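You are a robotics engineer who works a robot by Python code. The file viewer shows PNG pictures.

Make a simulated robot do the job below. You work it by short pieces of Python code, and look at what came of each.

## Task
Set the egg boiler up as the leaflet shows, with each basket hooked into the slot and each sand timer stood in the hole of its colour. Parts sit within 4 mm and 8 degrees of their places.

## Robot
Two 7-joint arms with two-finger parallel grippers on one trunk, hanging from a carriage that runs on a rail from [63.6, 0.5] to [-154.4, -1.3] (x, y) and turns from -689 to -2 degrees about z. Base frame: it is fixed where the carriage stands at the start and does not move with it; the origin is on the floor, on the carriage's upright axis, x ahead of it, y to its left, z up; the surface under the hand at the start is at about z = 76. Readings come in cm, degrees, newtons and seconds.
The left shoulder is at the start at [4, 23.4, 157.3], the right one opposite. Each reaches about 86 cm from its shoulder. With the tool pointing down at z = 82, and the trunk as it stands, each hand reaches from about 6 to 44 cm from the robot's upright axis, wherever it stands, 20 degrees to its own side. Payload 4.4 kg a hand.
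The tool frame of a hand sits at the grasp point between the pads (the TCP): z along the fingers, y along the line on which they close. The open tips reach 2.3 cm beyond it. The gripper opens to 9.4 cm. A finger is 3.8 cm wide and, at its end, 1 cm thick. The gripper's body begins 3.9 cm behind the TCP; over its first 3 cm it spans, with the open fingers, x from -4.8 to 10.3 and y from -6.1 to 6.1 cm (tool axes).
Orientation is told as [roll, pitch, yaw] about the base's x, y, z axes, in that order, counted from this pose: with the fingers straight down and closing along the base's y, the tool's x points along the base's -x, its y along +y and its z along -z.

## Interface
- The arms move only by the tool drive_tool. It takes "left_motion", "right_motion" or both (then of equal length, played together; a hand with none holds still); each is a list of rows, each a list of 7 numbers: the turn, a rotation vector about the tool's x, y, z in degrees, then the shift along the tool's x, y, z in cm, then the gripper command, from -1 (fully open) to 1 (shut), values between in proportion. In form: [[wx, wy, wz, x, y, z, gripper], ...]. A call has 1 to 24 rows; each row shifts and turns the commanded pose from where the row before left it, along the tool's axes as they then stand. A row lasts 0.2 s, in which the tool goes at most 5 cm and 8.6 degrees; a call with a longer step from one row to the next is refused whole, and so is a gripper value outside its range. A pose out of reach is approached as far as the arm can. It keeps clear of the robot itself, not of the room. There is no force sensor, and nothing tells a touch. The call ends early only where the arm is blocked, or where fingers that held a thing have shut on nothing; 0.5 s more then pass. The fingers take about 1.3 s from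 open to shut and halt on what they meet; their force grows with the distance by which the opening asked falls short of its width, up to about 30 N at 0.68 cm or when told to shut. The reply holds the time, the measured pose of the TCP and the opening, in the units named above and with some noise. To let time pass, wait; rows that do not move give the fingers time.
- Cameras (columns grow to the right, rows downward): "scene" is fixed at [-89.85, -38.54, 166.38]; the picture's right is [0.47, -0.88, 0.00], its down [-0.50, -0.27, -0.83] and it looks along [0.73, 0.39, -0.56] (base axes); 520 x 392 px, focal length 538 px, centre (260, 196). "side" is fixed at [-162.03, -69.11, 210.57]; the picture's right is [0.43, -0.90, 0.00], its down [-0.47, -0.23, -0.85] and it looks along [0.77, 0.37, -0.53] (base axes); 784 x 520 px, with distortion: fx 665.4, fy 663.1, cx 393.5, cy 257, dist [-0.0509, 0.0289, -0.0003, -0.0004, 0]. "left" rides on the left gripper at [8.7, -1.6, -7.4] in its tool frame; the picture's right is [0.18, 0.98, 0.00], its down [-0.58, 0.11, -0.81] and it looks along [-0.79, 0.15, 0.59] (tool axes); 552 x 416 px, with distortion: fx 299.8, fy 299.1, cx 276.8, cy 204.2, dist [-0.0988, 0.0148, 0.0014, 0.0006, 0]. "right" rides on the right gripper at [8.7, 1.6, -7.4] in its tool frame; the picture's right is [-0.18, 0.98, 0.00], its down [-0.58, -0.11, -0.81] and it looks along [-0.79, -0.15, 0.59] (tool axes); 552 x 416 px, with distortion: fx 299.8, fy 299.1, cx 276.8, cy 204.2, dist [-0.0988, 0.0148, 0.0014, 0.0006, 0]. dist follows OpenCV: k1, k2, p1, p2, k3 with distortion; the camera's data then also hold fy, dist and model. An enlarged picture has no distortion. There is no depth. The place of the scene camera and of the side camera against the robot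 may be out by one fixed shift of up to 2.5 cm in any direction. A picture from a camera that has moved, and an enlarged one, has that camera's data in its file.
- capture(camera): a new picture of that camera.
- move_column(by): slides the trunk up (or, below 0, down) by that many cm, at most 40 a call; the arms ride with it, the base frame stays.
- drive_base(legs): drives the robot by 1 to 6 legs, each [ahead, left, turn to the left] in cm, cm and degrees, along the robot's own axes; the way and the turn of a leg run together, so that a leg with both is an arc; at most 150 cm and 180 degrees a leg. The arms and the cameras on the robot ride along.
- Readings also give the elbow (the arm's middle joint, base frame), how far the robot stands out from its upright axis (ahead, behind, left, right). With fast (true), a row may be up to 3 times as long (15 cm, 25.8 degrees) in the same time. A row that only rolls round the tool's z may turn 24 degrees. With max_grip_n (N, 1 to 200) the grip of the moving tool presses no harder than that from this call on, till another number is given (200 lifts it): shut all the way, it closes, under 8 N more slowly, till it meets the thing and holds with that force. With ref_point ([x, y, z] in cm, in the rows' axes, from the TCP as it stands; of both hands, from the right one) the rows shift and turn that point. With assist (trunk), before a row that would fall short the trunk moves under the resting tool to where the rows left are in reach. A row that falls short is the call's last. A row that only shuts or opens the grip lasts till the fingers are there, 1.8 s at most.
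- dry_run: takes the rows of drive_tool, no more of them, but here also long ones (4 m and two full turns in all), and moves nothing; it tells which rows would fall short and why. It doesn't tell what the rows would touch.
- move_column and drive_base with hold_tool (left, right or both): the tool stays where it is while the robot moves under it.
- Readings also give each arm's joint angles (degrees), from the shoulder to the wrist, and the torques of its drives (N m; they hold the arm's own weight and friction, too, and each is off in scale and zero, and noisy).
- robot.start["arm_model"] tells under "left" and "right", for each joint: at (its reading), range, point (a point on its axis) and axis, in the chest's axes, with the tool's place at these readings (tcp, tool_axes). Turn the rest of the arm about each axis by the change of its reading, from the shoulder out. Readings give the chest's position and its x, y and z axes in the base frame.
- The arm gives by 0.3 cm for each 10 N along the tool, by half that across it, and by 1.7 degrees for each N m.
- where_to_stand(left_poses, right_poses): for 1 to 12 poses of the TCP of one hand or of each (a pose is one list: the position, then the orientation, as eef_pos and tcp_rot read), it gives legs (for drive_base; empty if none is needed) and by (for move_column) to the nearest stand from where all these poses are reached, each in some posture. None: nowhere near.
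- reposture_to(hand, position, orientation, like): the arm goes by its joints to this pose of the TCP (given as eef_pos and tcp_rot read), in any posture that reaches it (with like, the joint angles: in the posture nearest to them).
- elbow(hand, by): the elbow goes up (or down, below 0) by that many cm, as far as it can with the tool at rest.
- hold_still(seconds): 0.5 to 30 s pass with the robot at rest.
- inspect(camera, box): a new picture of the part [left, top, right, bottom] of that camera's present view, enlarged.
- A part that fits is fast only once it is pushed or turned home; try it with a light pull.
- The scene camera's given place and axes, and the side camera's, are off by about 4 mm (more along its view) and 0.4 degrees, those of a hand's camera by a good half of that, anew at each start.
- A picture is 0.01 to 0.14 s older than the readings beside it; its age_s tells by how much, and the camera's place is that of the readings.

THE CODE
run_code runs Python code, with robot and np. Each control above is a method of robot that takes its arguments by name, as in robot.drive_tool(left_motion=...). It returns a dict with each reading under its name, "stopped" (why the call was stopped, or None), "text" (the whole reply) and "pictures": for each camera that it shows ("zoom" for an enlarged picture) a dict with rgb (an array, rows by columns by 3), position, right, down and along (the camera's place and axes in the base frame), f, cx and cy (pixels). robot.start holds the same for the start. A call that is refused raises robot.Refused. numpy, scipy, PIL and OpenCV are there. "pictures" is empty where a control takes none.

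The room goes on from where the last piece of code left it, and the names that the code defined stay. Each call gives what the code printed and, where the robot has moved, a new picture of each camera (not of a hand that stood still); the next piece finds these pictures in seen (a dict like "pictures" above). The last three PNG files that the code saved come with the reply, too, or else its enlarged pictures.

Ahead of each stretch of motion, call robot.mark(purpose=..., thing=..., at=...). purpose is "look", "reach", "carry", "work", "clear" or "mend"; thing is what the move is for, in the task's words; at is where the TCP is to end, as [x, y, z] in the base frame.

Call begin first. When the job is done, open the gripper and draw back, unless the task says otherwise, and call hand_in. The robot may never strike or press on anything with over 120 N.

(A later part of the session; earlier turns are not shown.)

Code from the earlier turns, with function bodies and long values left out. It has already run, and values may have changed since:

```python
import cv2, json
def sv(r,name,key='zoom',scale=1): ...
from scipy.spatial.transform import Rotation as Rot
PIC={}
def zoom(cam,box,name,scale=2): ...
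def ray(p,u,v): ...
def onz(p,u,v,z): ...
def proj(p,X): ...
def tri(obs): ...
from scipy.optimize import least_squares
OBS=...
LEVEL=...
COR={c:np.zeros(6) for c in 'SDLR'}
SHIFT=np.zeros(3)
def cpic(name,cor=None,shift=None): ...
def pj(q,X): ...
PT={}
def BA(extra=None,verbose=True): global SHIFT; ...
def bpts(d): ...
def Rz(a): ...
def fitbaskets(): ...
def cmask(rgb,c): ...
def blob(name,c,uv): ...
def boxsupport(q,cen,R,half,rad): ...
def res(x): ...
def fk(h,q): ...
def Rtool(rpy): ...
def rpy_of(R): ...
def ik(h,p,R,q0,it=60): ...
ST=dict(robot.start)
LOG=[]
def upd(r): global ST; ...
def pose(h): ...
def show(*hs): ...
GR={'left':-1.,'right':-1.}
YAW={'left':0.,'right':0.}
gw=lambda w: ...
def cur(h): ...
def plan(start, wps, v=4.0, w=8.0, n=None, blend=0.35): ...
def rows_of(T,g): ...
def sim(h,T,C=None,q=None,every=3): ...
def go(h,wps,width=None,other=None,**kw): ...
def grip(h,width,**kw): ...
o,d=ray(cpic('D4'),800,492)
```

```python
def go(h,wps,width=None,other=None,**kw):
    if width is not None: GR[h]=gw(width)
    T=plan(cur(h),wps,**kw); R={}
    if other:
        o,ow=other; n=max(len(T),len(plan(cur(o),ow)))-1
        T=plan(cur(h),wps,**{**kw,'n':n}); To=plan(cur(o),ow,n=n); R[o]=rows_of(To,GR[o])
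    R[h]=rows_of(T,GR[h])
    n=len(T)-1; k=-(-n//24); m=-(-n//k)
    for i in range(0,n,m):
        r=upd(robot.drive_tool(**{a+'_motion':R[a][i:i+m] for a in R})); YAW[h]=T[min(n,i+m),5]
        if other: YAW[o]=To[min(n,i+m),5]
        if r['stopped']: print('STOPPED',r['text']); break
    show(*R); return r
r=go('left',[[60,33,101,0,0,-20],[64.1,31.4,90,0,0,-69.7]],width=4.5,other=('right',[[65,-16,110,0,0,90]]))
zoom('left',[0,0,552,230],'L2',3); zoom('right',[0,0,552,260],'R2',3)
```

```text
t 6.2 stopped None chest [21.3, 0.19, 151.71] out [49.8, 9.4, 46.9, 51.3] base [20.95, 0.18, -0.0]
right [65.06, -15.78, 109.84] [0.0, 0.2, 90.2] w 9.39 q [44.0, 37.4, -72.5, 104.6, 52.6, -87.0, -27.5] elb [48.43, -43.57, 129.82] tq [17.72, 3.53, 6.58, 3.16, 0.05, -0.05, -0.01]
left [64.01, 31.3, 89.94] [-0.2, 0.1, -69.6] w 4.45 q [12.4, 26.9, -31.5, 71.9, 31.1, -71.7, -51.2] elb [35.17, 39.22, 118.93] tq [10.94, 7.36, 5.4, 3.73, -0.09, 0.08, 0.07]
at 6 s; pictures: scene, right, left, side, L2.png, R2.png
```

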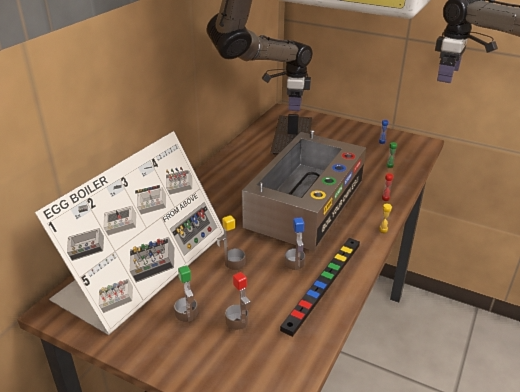

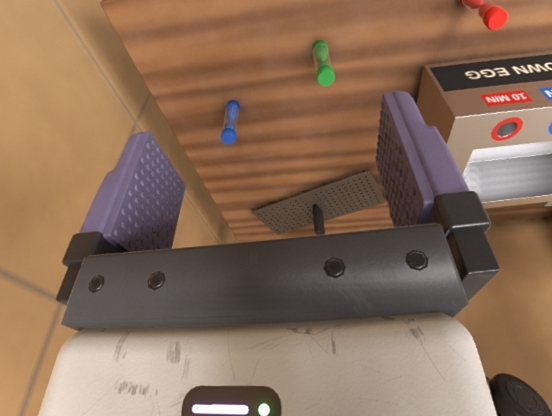

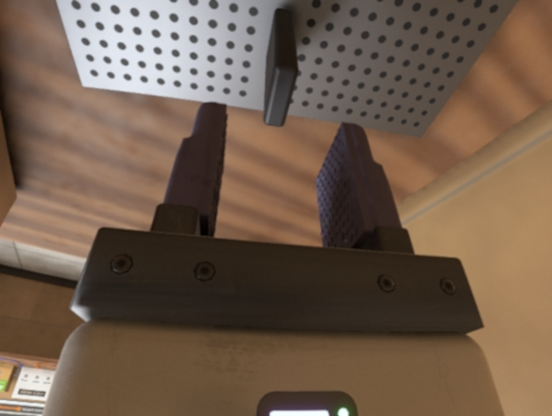

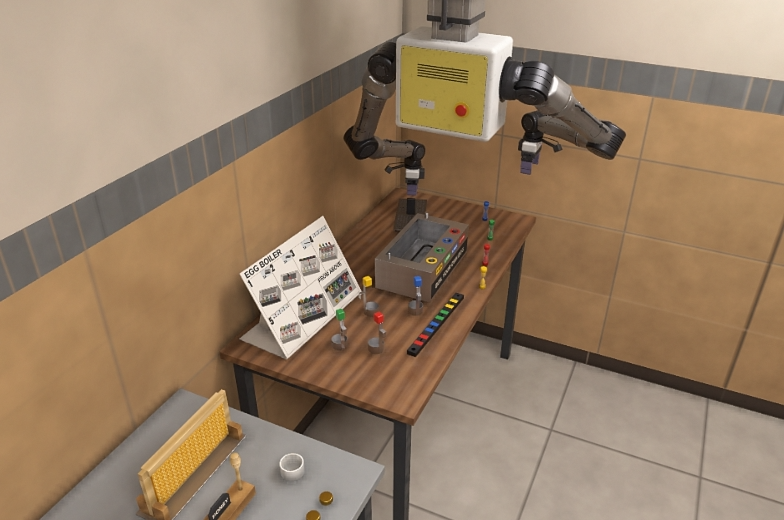

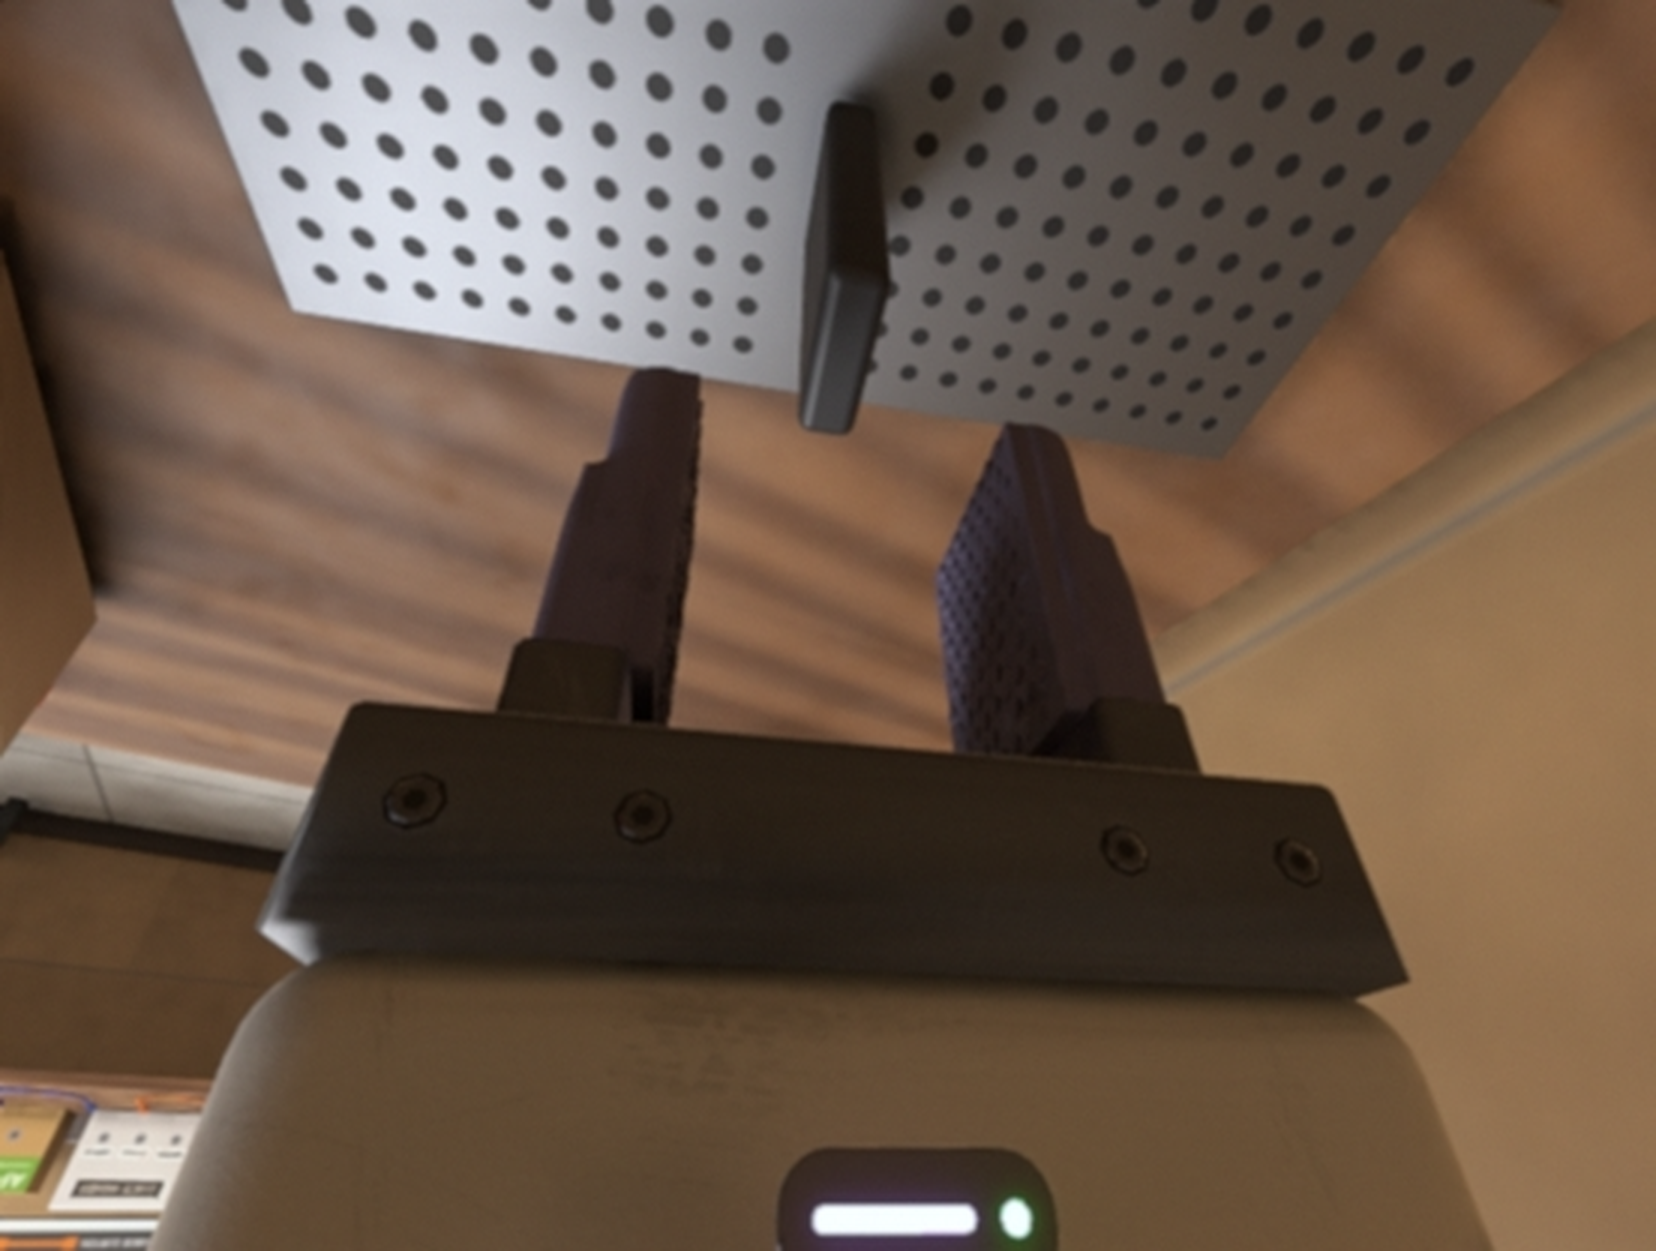

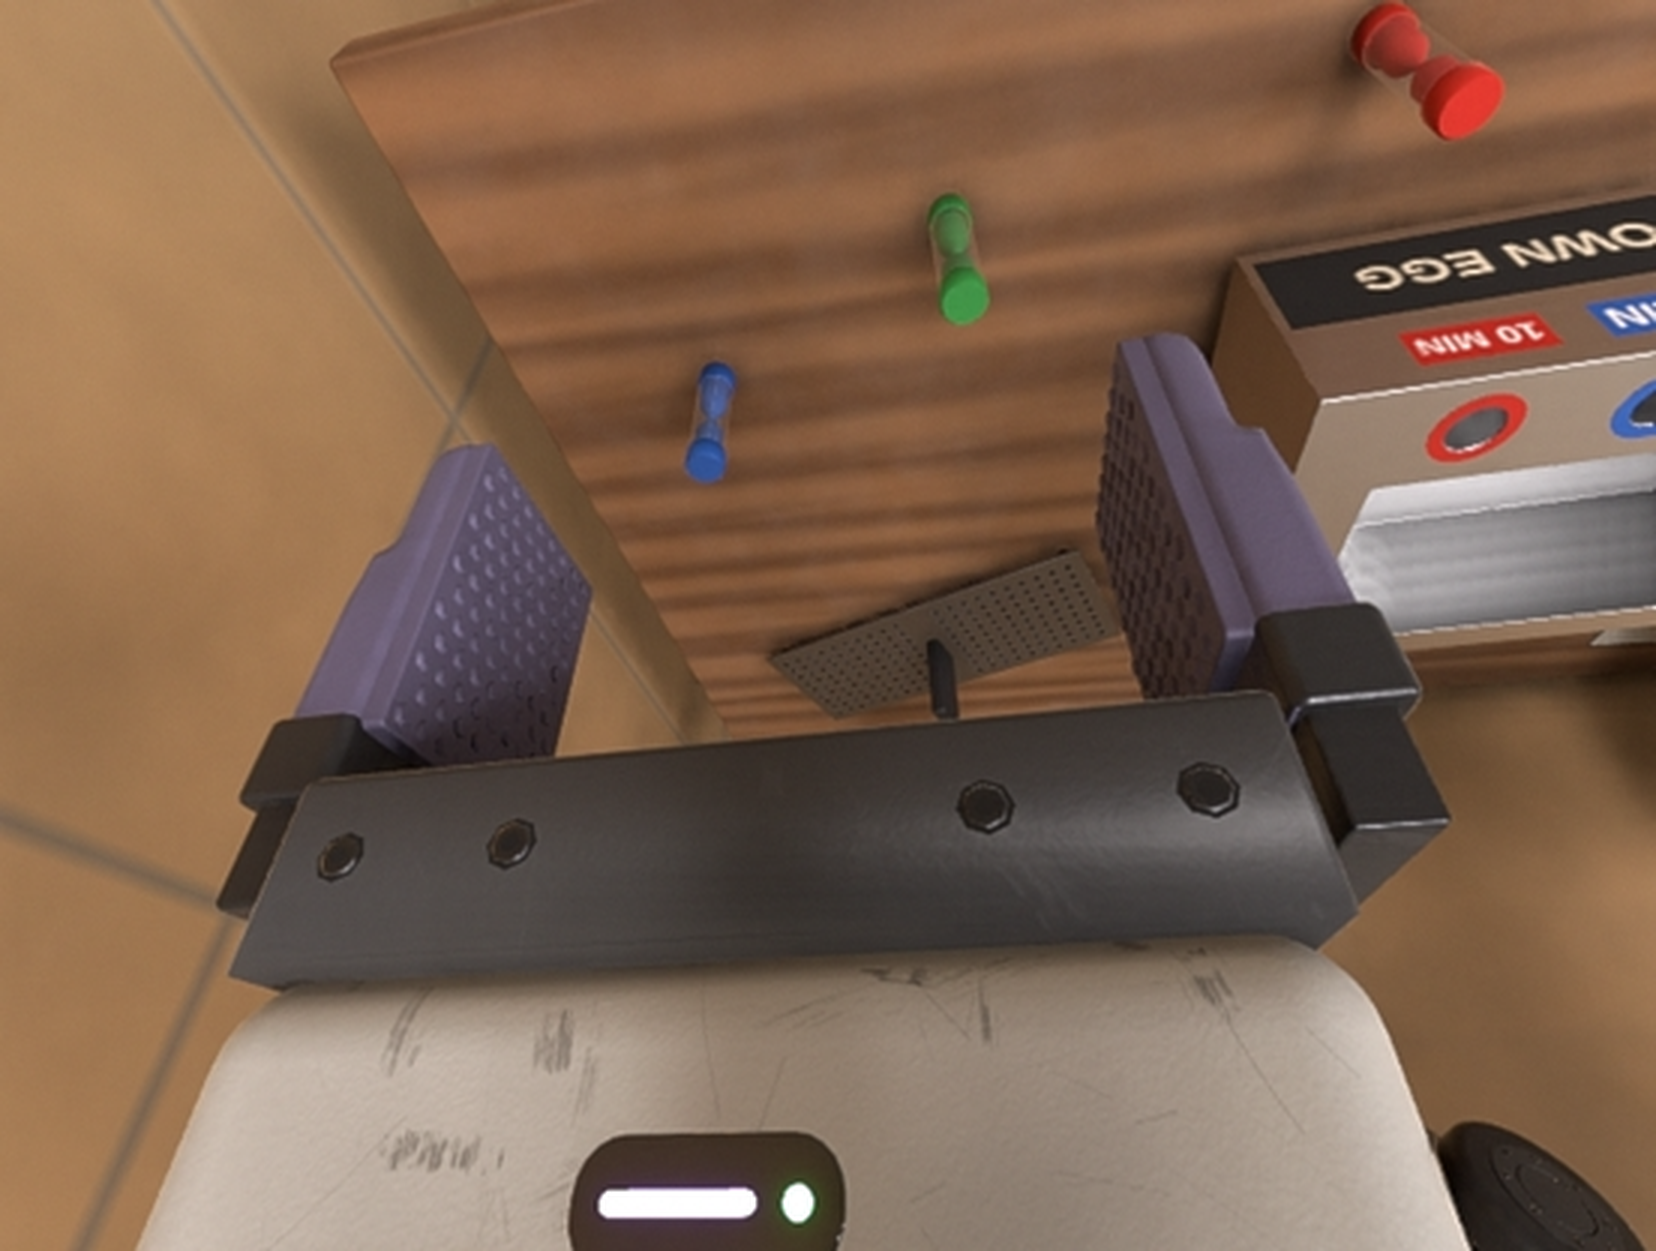

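```python
import re
VIEW={}
def vkey(name): return re.match(r'[A-Z]\d+',name).group(0)
def cpic(name,cor=None,shift=None,view=None):
    p=PIC[name]; c=name[0]; cor=COR if cor is None else cor; shift=SHIFT if shift is None else shift; view=VIEW if view is None else view
    A=np.stack([p['right'],p['down'],p['along']],1)
    k=cor[c]+(view.get(vkey(name),0) if c in 'LR' else 0)
    q=dict(p); q['position']=p['position']+A@k[:3]+(shift if c in 'SD' else 0)
    q['right'],q['down'],q['along']=(A@cv2.Rodrigues(np.radians(k[3:]))[0]).T; return q
def add(a,**kw):
    for n,uv in kw.items(): OBS.setdefault(n,[]); OBS[n]=[o for o in OBS[n] if o[0]!=a]+[(a,*uv)]
def BA(extra=None,verbose=True):
    global SHIFT
    names=list(OBS); views=sorted({vkey(o[0]) for n in names for o in OBS[n] if o[0][0] in 'LR'}); nv=len(views); b=27+6*nv
    byp={}
    for i,n in enumerate(names):
        for a,u,v in OBS[n]: byp.setdefault(a,[]).append((i,u,v))
    byp={a:(np.array([o[0] for o in l]),np.array([o[1:] for o in l],float)) for a,l in byp.items()}
    x0=np.concatenate([COR[c] for c in 'SDLR']+[SHIFT]+[VIEW.get(k,np.zeros(6)) for k in views]+[PT[n] if n in PT else (tri([(cpic(a),u,v) for a,u,v in OBS[n]])[0] if len({vkey(a) if a[0] in 'LR' else 'S' for a,u,v in OBS[n]})>1 else onz(cpic(OBS[n][0][0]),*OBS[n][0][1:],85)) for n in names])
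    def unpack(x): return {c:x[6*i:6*i+6] for i,c in enumerate('SDLR')},x[24:27],{k:x[27+6*i:33+6*i] for i,k in enumerate(views)},x[b:].reshape(-1,3)
    def res(x,rep=False):
        cor,sh,vw,X=unpack(x); P=dict(zip(names,X)); r=[]
        for a,(ii,uv) in byp.items():
            q=cpic(a,cor,sh,vw); e=pj(q,X[ii])-uv; r+=list(e.ravel()/1.5)
            if rep:
                for i,k in zip(ii,e):
                    if np.abs(k).max()>3.5: print('  res',names[i],a,k)
        for g in LEVEL:
            z=np.array([P[n][2] for n in g if n in P]); r+=list((z-z.mean())/0.02)
        for c in 'SD': r+=list(cor[c]/np.array([.3,.3,.6,.3,.3,.3]))
        for c in 'LR': r+=list(cor[c]/np.array([.15,.15,.25,.18,.18,.18]))
        for k in views: r+=list(vw[k]/np.array([.05,.05,.05,.1,.1,.1]))
        r+=list(sh/1.3)
        if extra: r+=list(extra(P))
        return np.array(r)
    s=least_squares(res,x0,loss='soft_l1',f_scale=2)
    cor,sh,vw,X=unpack(s.x); COR.update(cor); SHIFT=sh; VIEW.update(vw); PT.update(zip(names,X))
    sd=np.sqrt(np.diag(np.linalg.pinv(s.jac.T@s.jac)))
    res(s.x,True)
    print('cost',round(s.cost,1),'shift',sh); [print(c,cor[c],sd[6*i:6*i+6]) for i,c in enumerate('SDLR')]
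    if verbose:
        for i,n in enumerate(names):
            if verbose is True or n[0] in verbose: print(n,PT[n],sd[b+3*i:b+3+3*i])
add('L1',Y_pp=(932,466),Y_pm=(716,496),Wb=(52,375),K_pp=(1010,613),Yh=(703,304))
add('R1',Tb=(282,314),Y_pm=(834,213))
add('L2',Y_mm=(294,311),Y_pm=(1223,458),Y_pp=(1560,12))
add('R2',Tg=(964,302),Tb=(706,465),Tr=(1467,105),K_pm=(332,63),B_pm=(1321,403),I_pm=(1373,490),H_r=(1477,428),Y_pm=(770,658),Y_mm=(1077,550),Y_pp=(835,718))
add('S1',Yh=(371,194));add('L0',Yh=(853,670));add('R0b',Yh=(670,493));add('D1',Yh=(255,261))
BA(); print(VIEW)
Yc=np.mean([PT[n] for n in ['Y_mm','Y_mp','Y_pp','Y_pm']],0); d=PT['Y_pp']+PT['Y_pm']-PT['Y_mm']-PT['Y_mp']; print('tray',Yc,np.degrees(np.arctan2(d[1],d[0])),np.linalg.norm(d)/2,np.linalg.norm(PT['Y_mm']-PT['Y_mp']))
```

```text
cost 38.7 shift [-0.05  1.09 -1.01]
S [-0.1   0.06 -0.08  0.16  0.06 -0.41] [0.23 0.22 0.43 0.07 0.09 0.09]
D [ 0.05 -0.03  0.28 -0.16  0.08 -0.41] [0.24 0.23 0.45 0.07 0.09 0.09]
L [-0.12 -0.1  -0.14 -0.05  0.22  0.16] [0.1  0.12 0.13 0.11 0.12 0.11]
R [ 0.39  0.04 -0.13 -0.13 -0.1   0.07] [0.09 0.11 0.13 0.1  0.12 0.1 ]
B_pp [45.88 20.74 89.05] [0.09 0.07 0.15]
B_pm [46.15  0.01 89.04] [0.08 0.07 0.15]
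B_mp [ 9.27 20.39 89.05] [0.16 0.12 0.15]
B_mm [ 9.51 -0.38 89.05] [0.16 0.12 0.15]
I_pp [42.02 18.77 89.04] [0.08 0.07 0.15]
I_pm [42.14  5.88 89.05] [0.09 0.07 0.15]
I_mp [13.24 18.49 89.05] [0.15 0.12 0.15]
I_mm [13.41  5.61 89.05] [0.15 0.11 0.15]
H_r [38.97  2.76 89.06] [0.1  0.08 0.15]
H_b [31.62  2.73 89.05] [0.12 0.09 0.15]
H_g [24.18  2.65 89.05] [0.13 0.1  0.15]
H_y [16.75  2.6  89.05] [0.14 0.11 0.15]
P_p [43.94 16.31 91.45] [0.09 0.07 0.15]
P_m [11.25 16.01 91.46] [0.16 0.12 0.15]
Tg [60.78 -4.51 84.38] [0.08 0.08 0.15]
Tb [75.11  2.57 84.38] [0.08 0.07 0.15]
Tr [42.16 -8.91 84.38] [0.1  0.08 0.15]
Wg [60.76 -4.57 80.34] [0.09 0.08 0.16]
Wb [75.13  2.52 80.34] [0.1  0.08 0.16]
Y_mm [52.88 20.92 77.41] [0.07 0.07 0.16]
Y_mp [48.62 32.38 77.41] [0.09 0.09 0.16]
Y_pp [74.96 42.07 77.41] [0.1  0.11 0.16]
Y_pm [79.2  30.71 77.4 ] [0.1  0.09 0.16]
K_pm [ 87.43 -15.94  76.03] [0.13 0.1  0.17]
K_pp [86.73 49.33 76.03] [0.19 0.16 0.18]
Yh [63.91 31.53 84.72] [0.1  0.08 0.16]
{'L0': array([ 0.01,  0.  , -0.01,  0.02,  0.07,  0.08]), 'L1': array([-0.02,  0.  ,  0.  , -0.05, -0.05,  0.  ]), 'L2': array([-0.  , -0.02,  0.  ,  0.01,  0.04, -0.03]), 'R0': array([-0.  ,  0.03,  0.  , -0.07, -0.07, -0.  ]), 'R1': array([ 0.02,  0.01, -0.01, -0.01,  0.06,  0.11]), 'R2': array([ 0.01, -0.03,  0.  ,  0.04, -0.01, -0.07])}
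tray [63.91 31.52 77.41] 20.30769790140428 28.067909610085852 12.224321723486423
at 6 s; pictures: none, as the robot has not moved
```

```python
r=go('left',[[63.91,31.52,82.9,0,0,-69.7]],v=3)
r=grip('left',0)
zoom('left',[0,0,552,230],'L3',3)
```

```text
t 7.4 stopped None chest [21.3, 0.19, 151.71] out [49.8, 9.4, 42.7, 51.3] base [20.95, 0.18, -0.0]
left [64.11, 31.45, 83.13] [0.3, 0.0, -70.0] w 4.45 q [16.5, 20.7, -33.2, 51.4, 30.6, -58.6, -57.9] elb [37.63, 35.72, 118.42] tq [10.85, 6.65, 3.69, 3.81, -0.11, 0.03, 0.08]
t 8.6 stopped None chest [21.3, 0.19, 151.71] out [49.8, 9.4, 42.7, 51.3] base [20.95, 0.18, -0.0]
left [63.95, 31.57, 82.97] [0.1, 0.2, -70.1] w 1.18 q [16.5, 20.8, -33.1, 51.4, 30.7, -58.8, -58.0] elb [37.87, 35.6, 118.29] tq [11.36, 5.83, 3.84, 3.87, 0.04, 0.2, -0.04]
at 9 s; pictures: scene, left, side, L3.png
```

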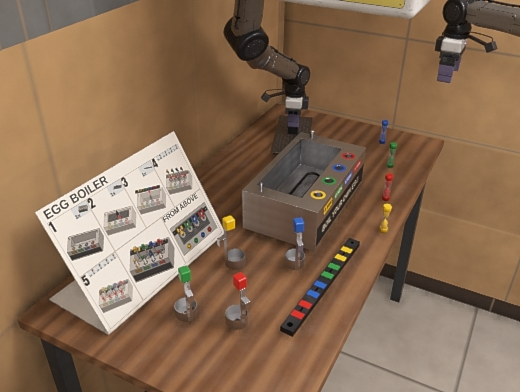

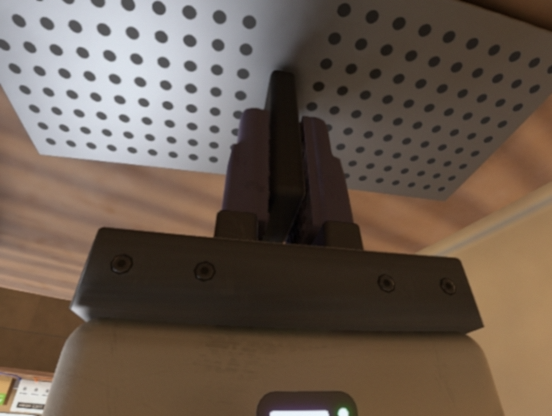

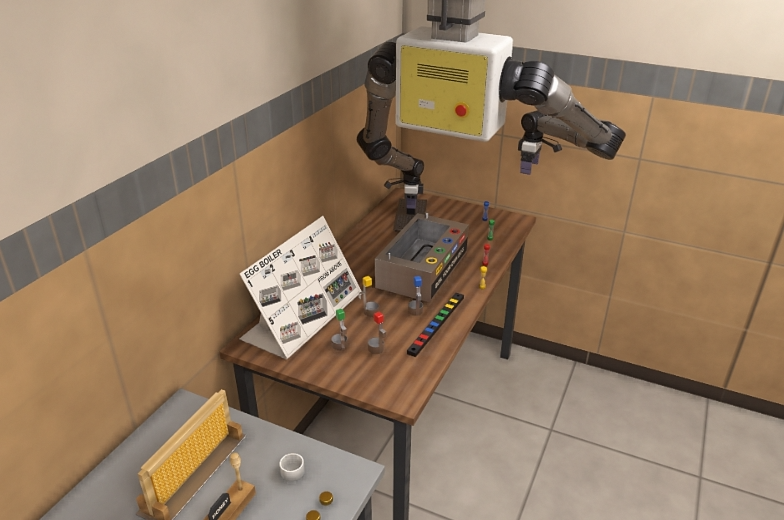

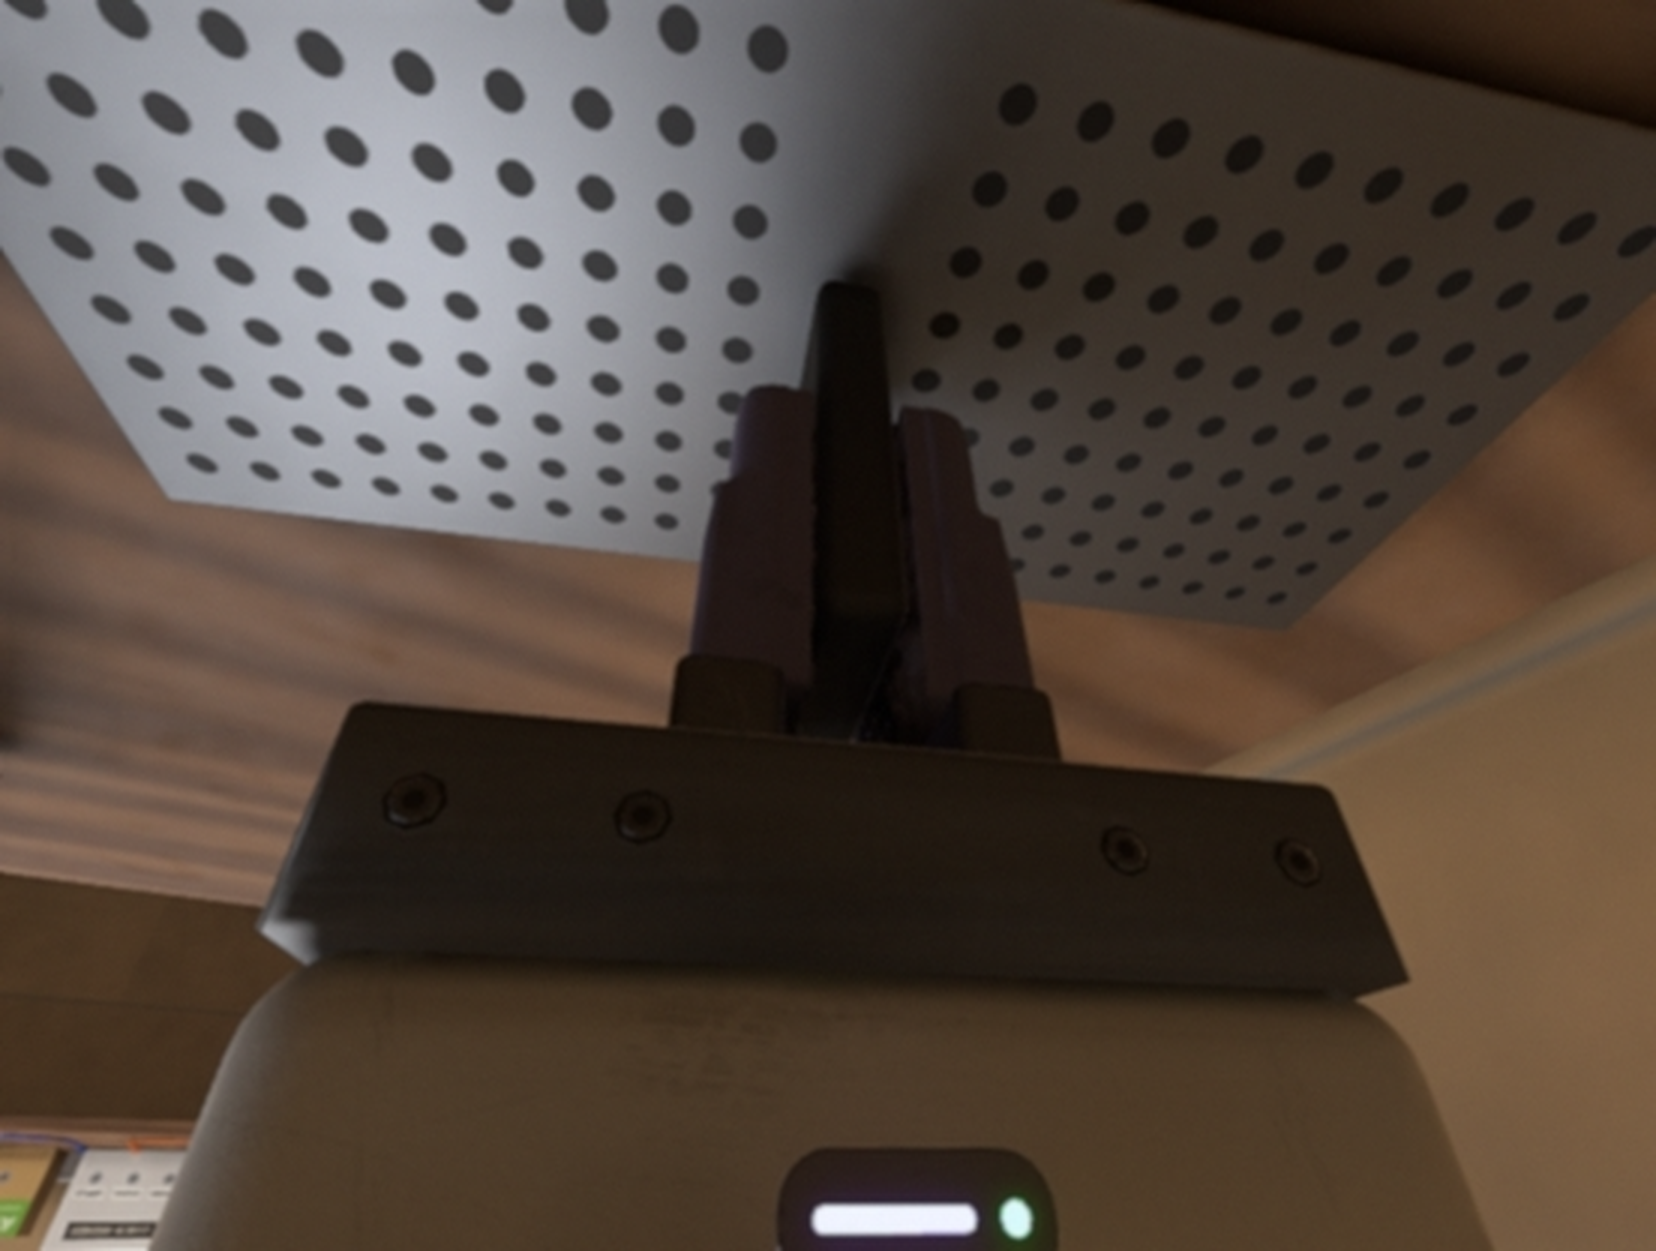

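```python
EST={'left':np.array([64.02,31.54,83.03,0.2,0.05,-70.0]),'right':np.array([65.03,-15.9,109.9,0,0.1,90.1])}
def meas(h):
    p,r=pose(h); r[2]+=360*round((EST[h][5]-r[2])/360); return np.r_[p,r]
def cur(h): return EST[h].copy()
def filt(h,k=0.3):
    e=meas(h)-EST[h]; print('  innov',h,e)
    EST[h]=EST[h]+k*e
def go(h,wps,width=None,other=None,k=0.3,**kw):
    if width is not None: GR[h]=gw(width)
    T=plan(cur(h),wps,**kw); R={}
    if other:
        o,ow=other; n=max(len(T),len(plan(cur(o),ow)))-1
        T=plan(cur(h),wps,**{**kw,'n':n}); To=plan(cur(o),ow,n=n); R[o]=rows_of(To,GR[o])
    R[h]=rows_of(T,GR[h])
    n=len(T)-1; kk=-(-n//24); m=-(-n//kk)
    for i in range(0,n,m):
        r=upd(robot.drive_tool(**{a+'_motion':R[a][i:i+m] for a in R})); EST[h]=T[min(n,i+m)].copy()
        if other: EST[o]=To[min(n,i+m)].copy()
        if r['stopped']:
            print('STOPPED',r['text'])
            for a in R: EST[a]=meas(a)
            raise RuntimeError('stopped')
    show(*R)
    for a in R: filt(a,k)
    return r
def grip(h,width,k=0.3,**kw):
    GR[h]=gw(width); r=upd(robot.drive_tool(**{h+'_motion':[[0,0,0,0,0,0,GR[h]]]},**kw)); show(h); filt(h,k); return r
def base(dx,**kw):
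    c=np.array(ST['chest position']); r=upd(robot.drive_base(legs=[[dx,dx*0.0083,0]],**kw)); show('left','right')
    for h in EST:
        if kw.get('hold_tool') not in (h,'both'): EST[h][:3]+=np.array(ST['chest position'])-c
        filt(h,0.4)
    return r
def rel(h,X): return Rtool(EST[h][3:]).T@(np.array(X)-EST[h][:3])
q=cpic('L3'); print(onz(q,169,499,77.41),onz(q,1286,631,77.41))
robot.mark(purpose='carry',thing='perforated tray',at=[27.7,12.2,87.0])
r=go('left',[[64,31.5,90,0,0,-70],[64.5,23,100.5,0,0,-78],[65,12.5,100.5,0,0,-89.45]],v=3.5)
r=base(-37.3)
zoom('left',[0,0,552,230],'L4',3); zoom('right',[0,0,552,260],'R4',3); zoom('scene',[235,90,375,215],'S9',3)
```

```text
[52.93 21.05 77.41] [79.15 30.65 77.41]
t 11.2 stopped None chest [21.29, 0.19, 151.73] out [49.8, 9.4, 40.7, 51.3] base [20.95, 0.18, -0.0]
left [65.13, 12.63, 100.53] [0.2, -0.2, -89.2] w 1.18 q [19.4, 17.6, -43.4, 89.6, 25.9, -92.1, -48.7] elb [39.51, 33.05, 118.3] tq [13.06, -0.17, 5.15, 5.29, -0.14, 0.02, 0.05]
  innov left [ 0.13  0.13  0.03  0.2  -0.2   0.25]
t 13.8 stopped None chest [-15.1, -0.13, 151.82] out [49.8, 9.4, 40.7, 51.3] base [-15.2, 0.2, 0.5]
left [28.62, 12.49, 100.55] [0.1, -0.2, -89.1] w 1.18 q [19.4, 17.5, -43.4, 89.6, 25.8, -92.1, -48.6] elb [2.68, 32.59, 118.53] tq [12.43, 0.6, 5.22, 5.24, -0.04, 0.13, 0.03]
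right [28.62, -16.0, 109.89] [0.0, 0.2, 90.4] w 9.39 q [44.0, 37.3, -72.5, 104.6, 52.5, -87.0, -27.4] elb [11.84, -43.41, 129.76] tq [16.79, 3.94, 6.95, 3.43, 0.01, 0.04, -0.06]
  innov left [-0.03  0.27 -0.05  0.04 -0.14  0.28]
  innov right [-0.02  0.22 -0.1   0.    0.1   0.3 ]
at 14 s; pictures: scene, right, left, side, L4.png, R4.png, S9.png
```

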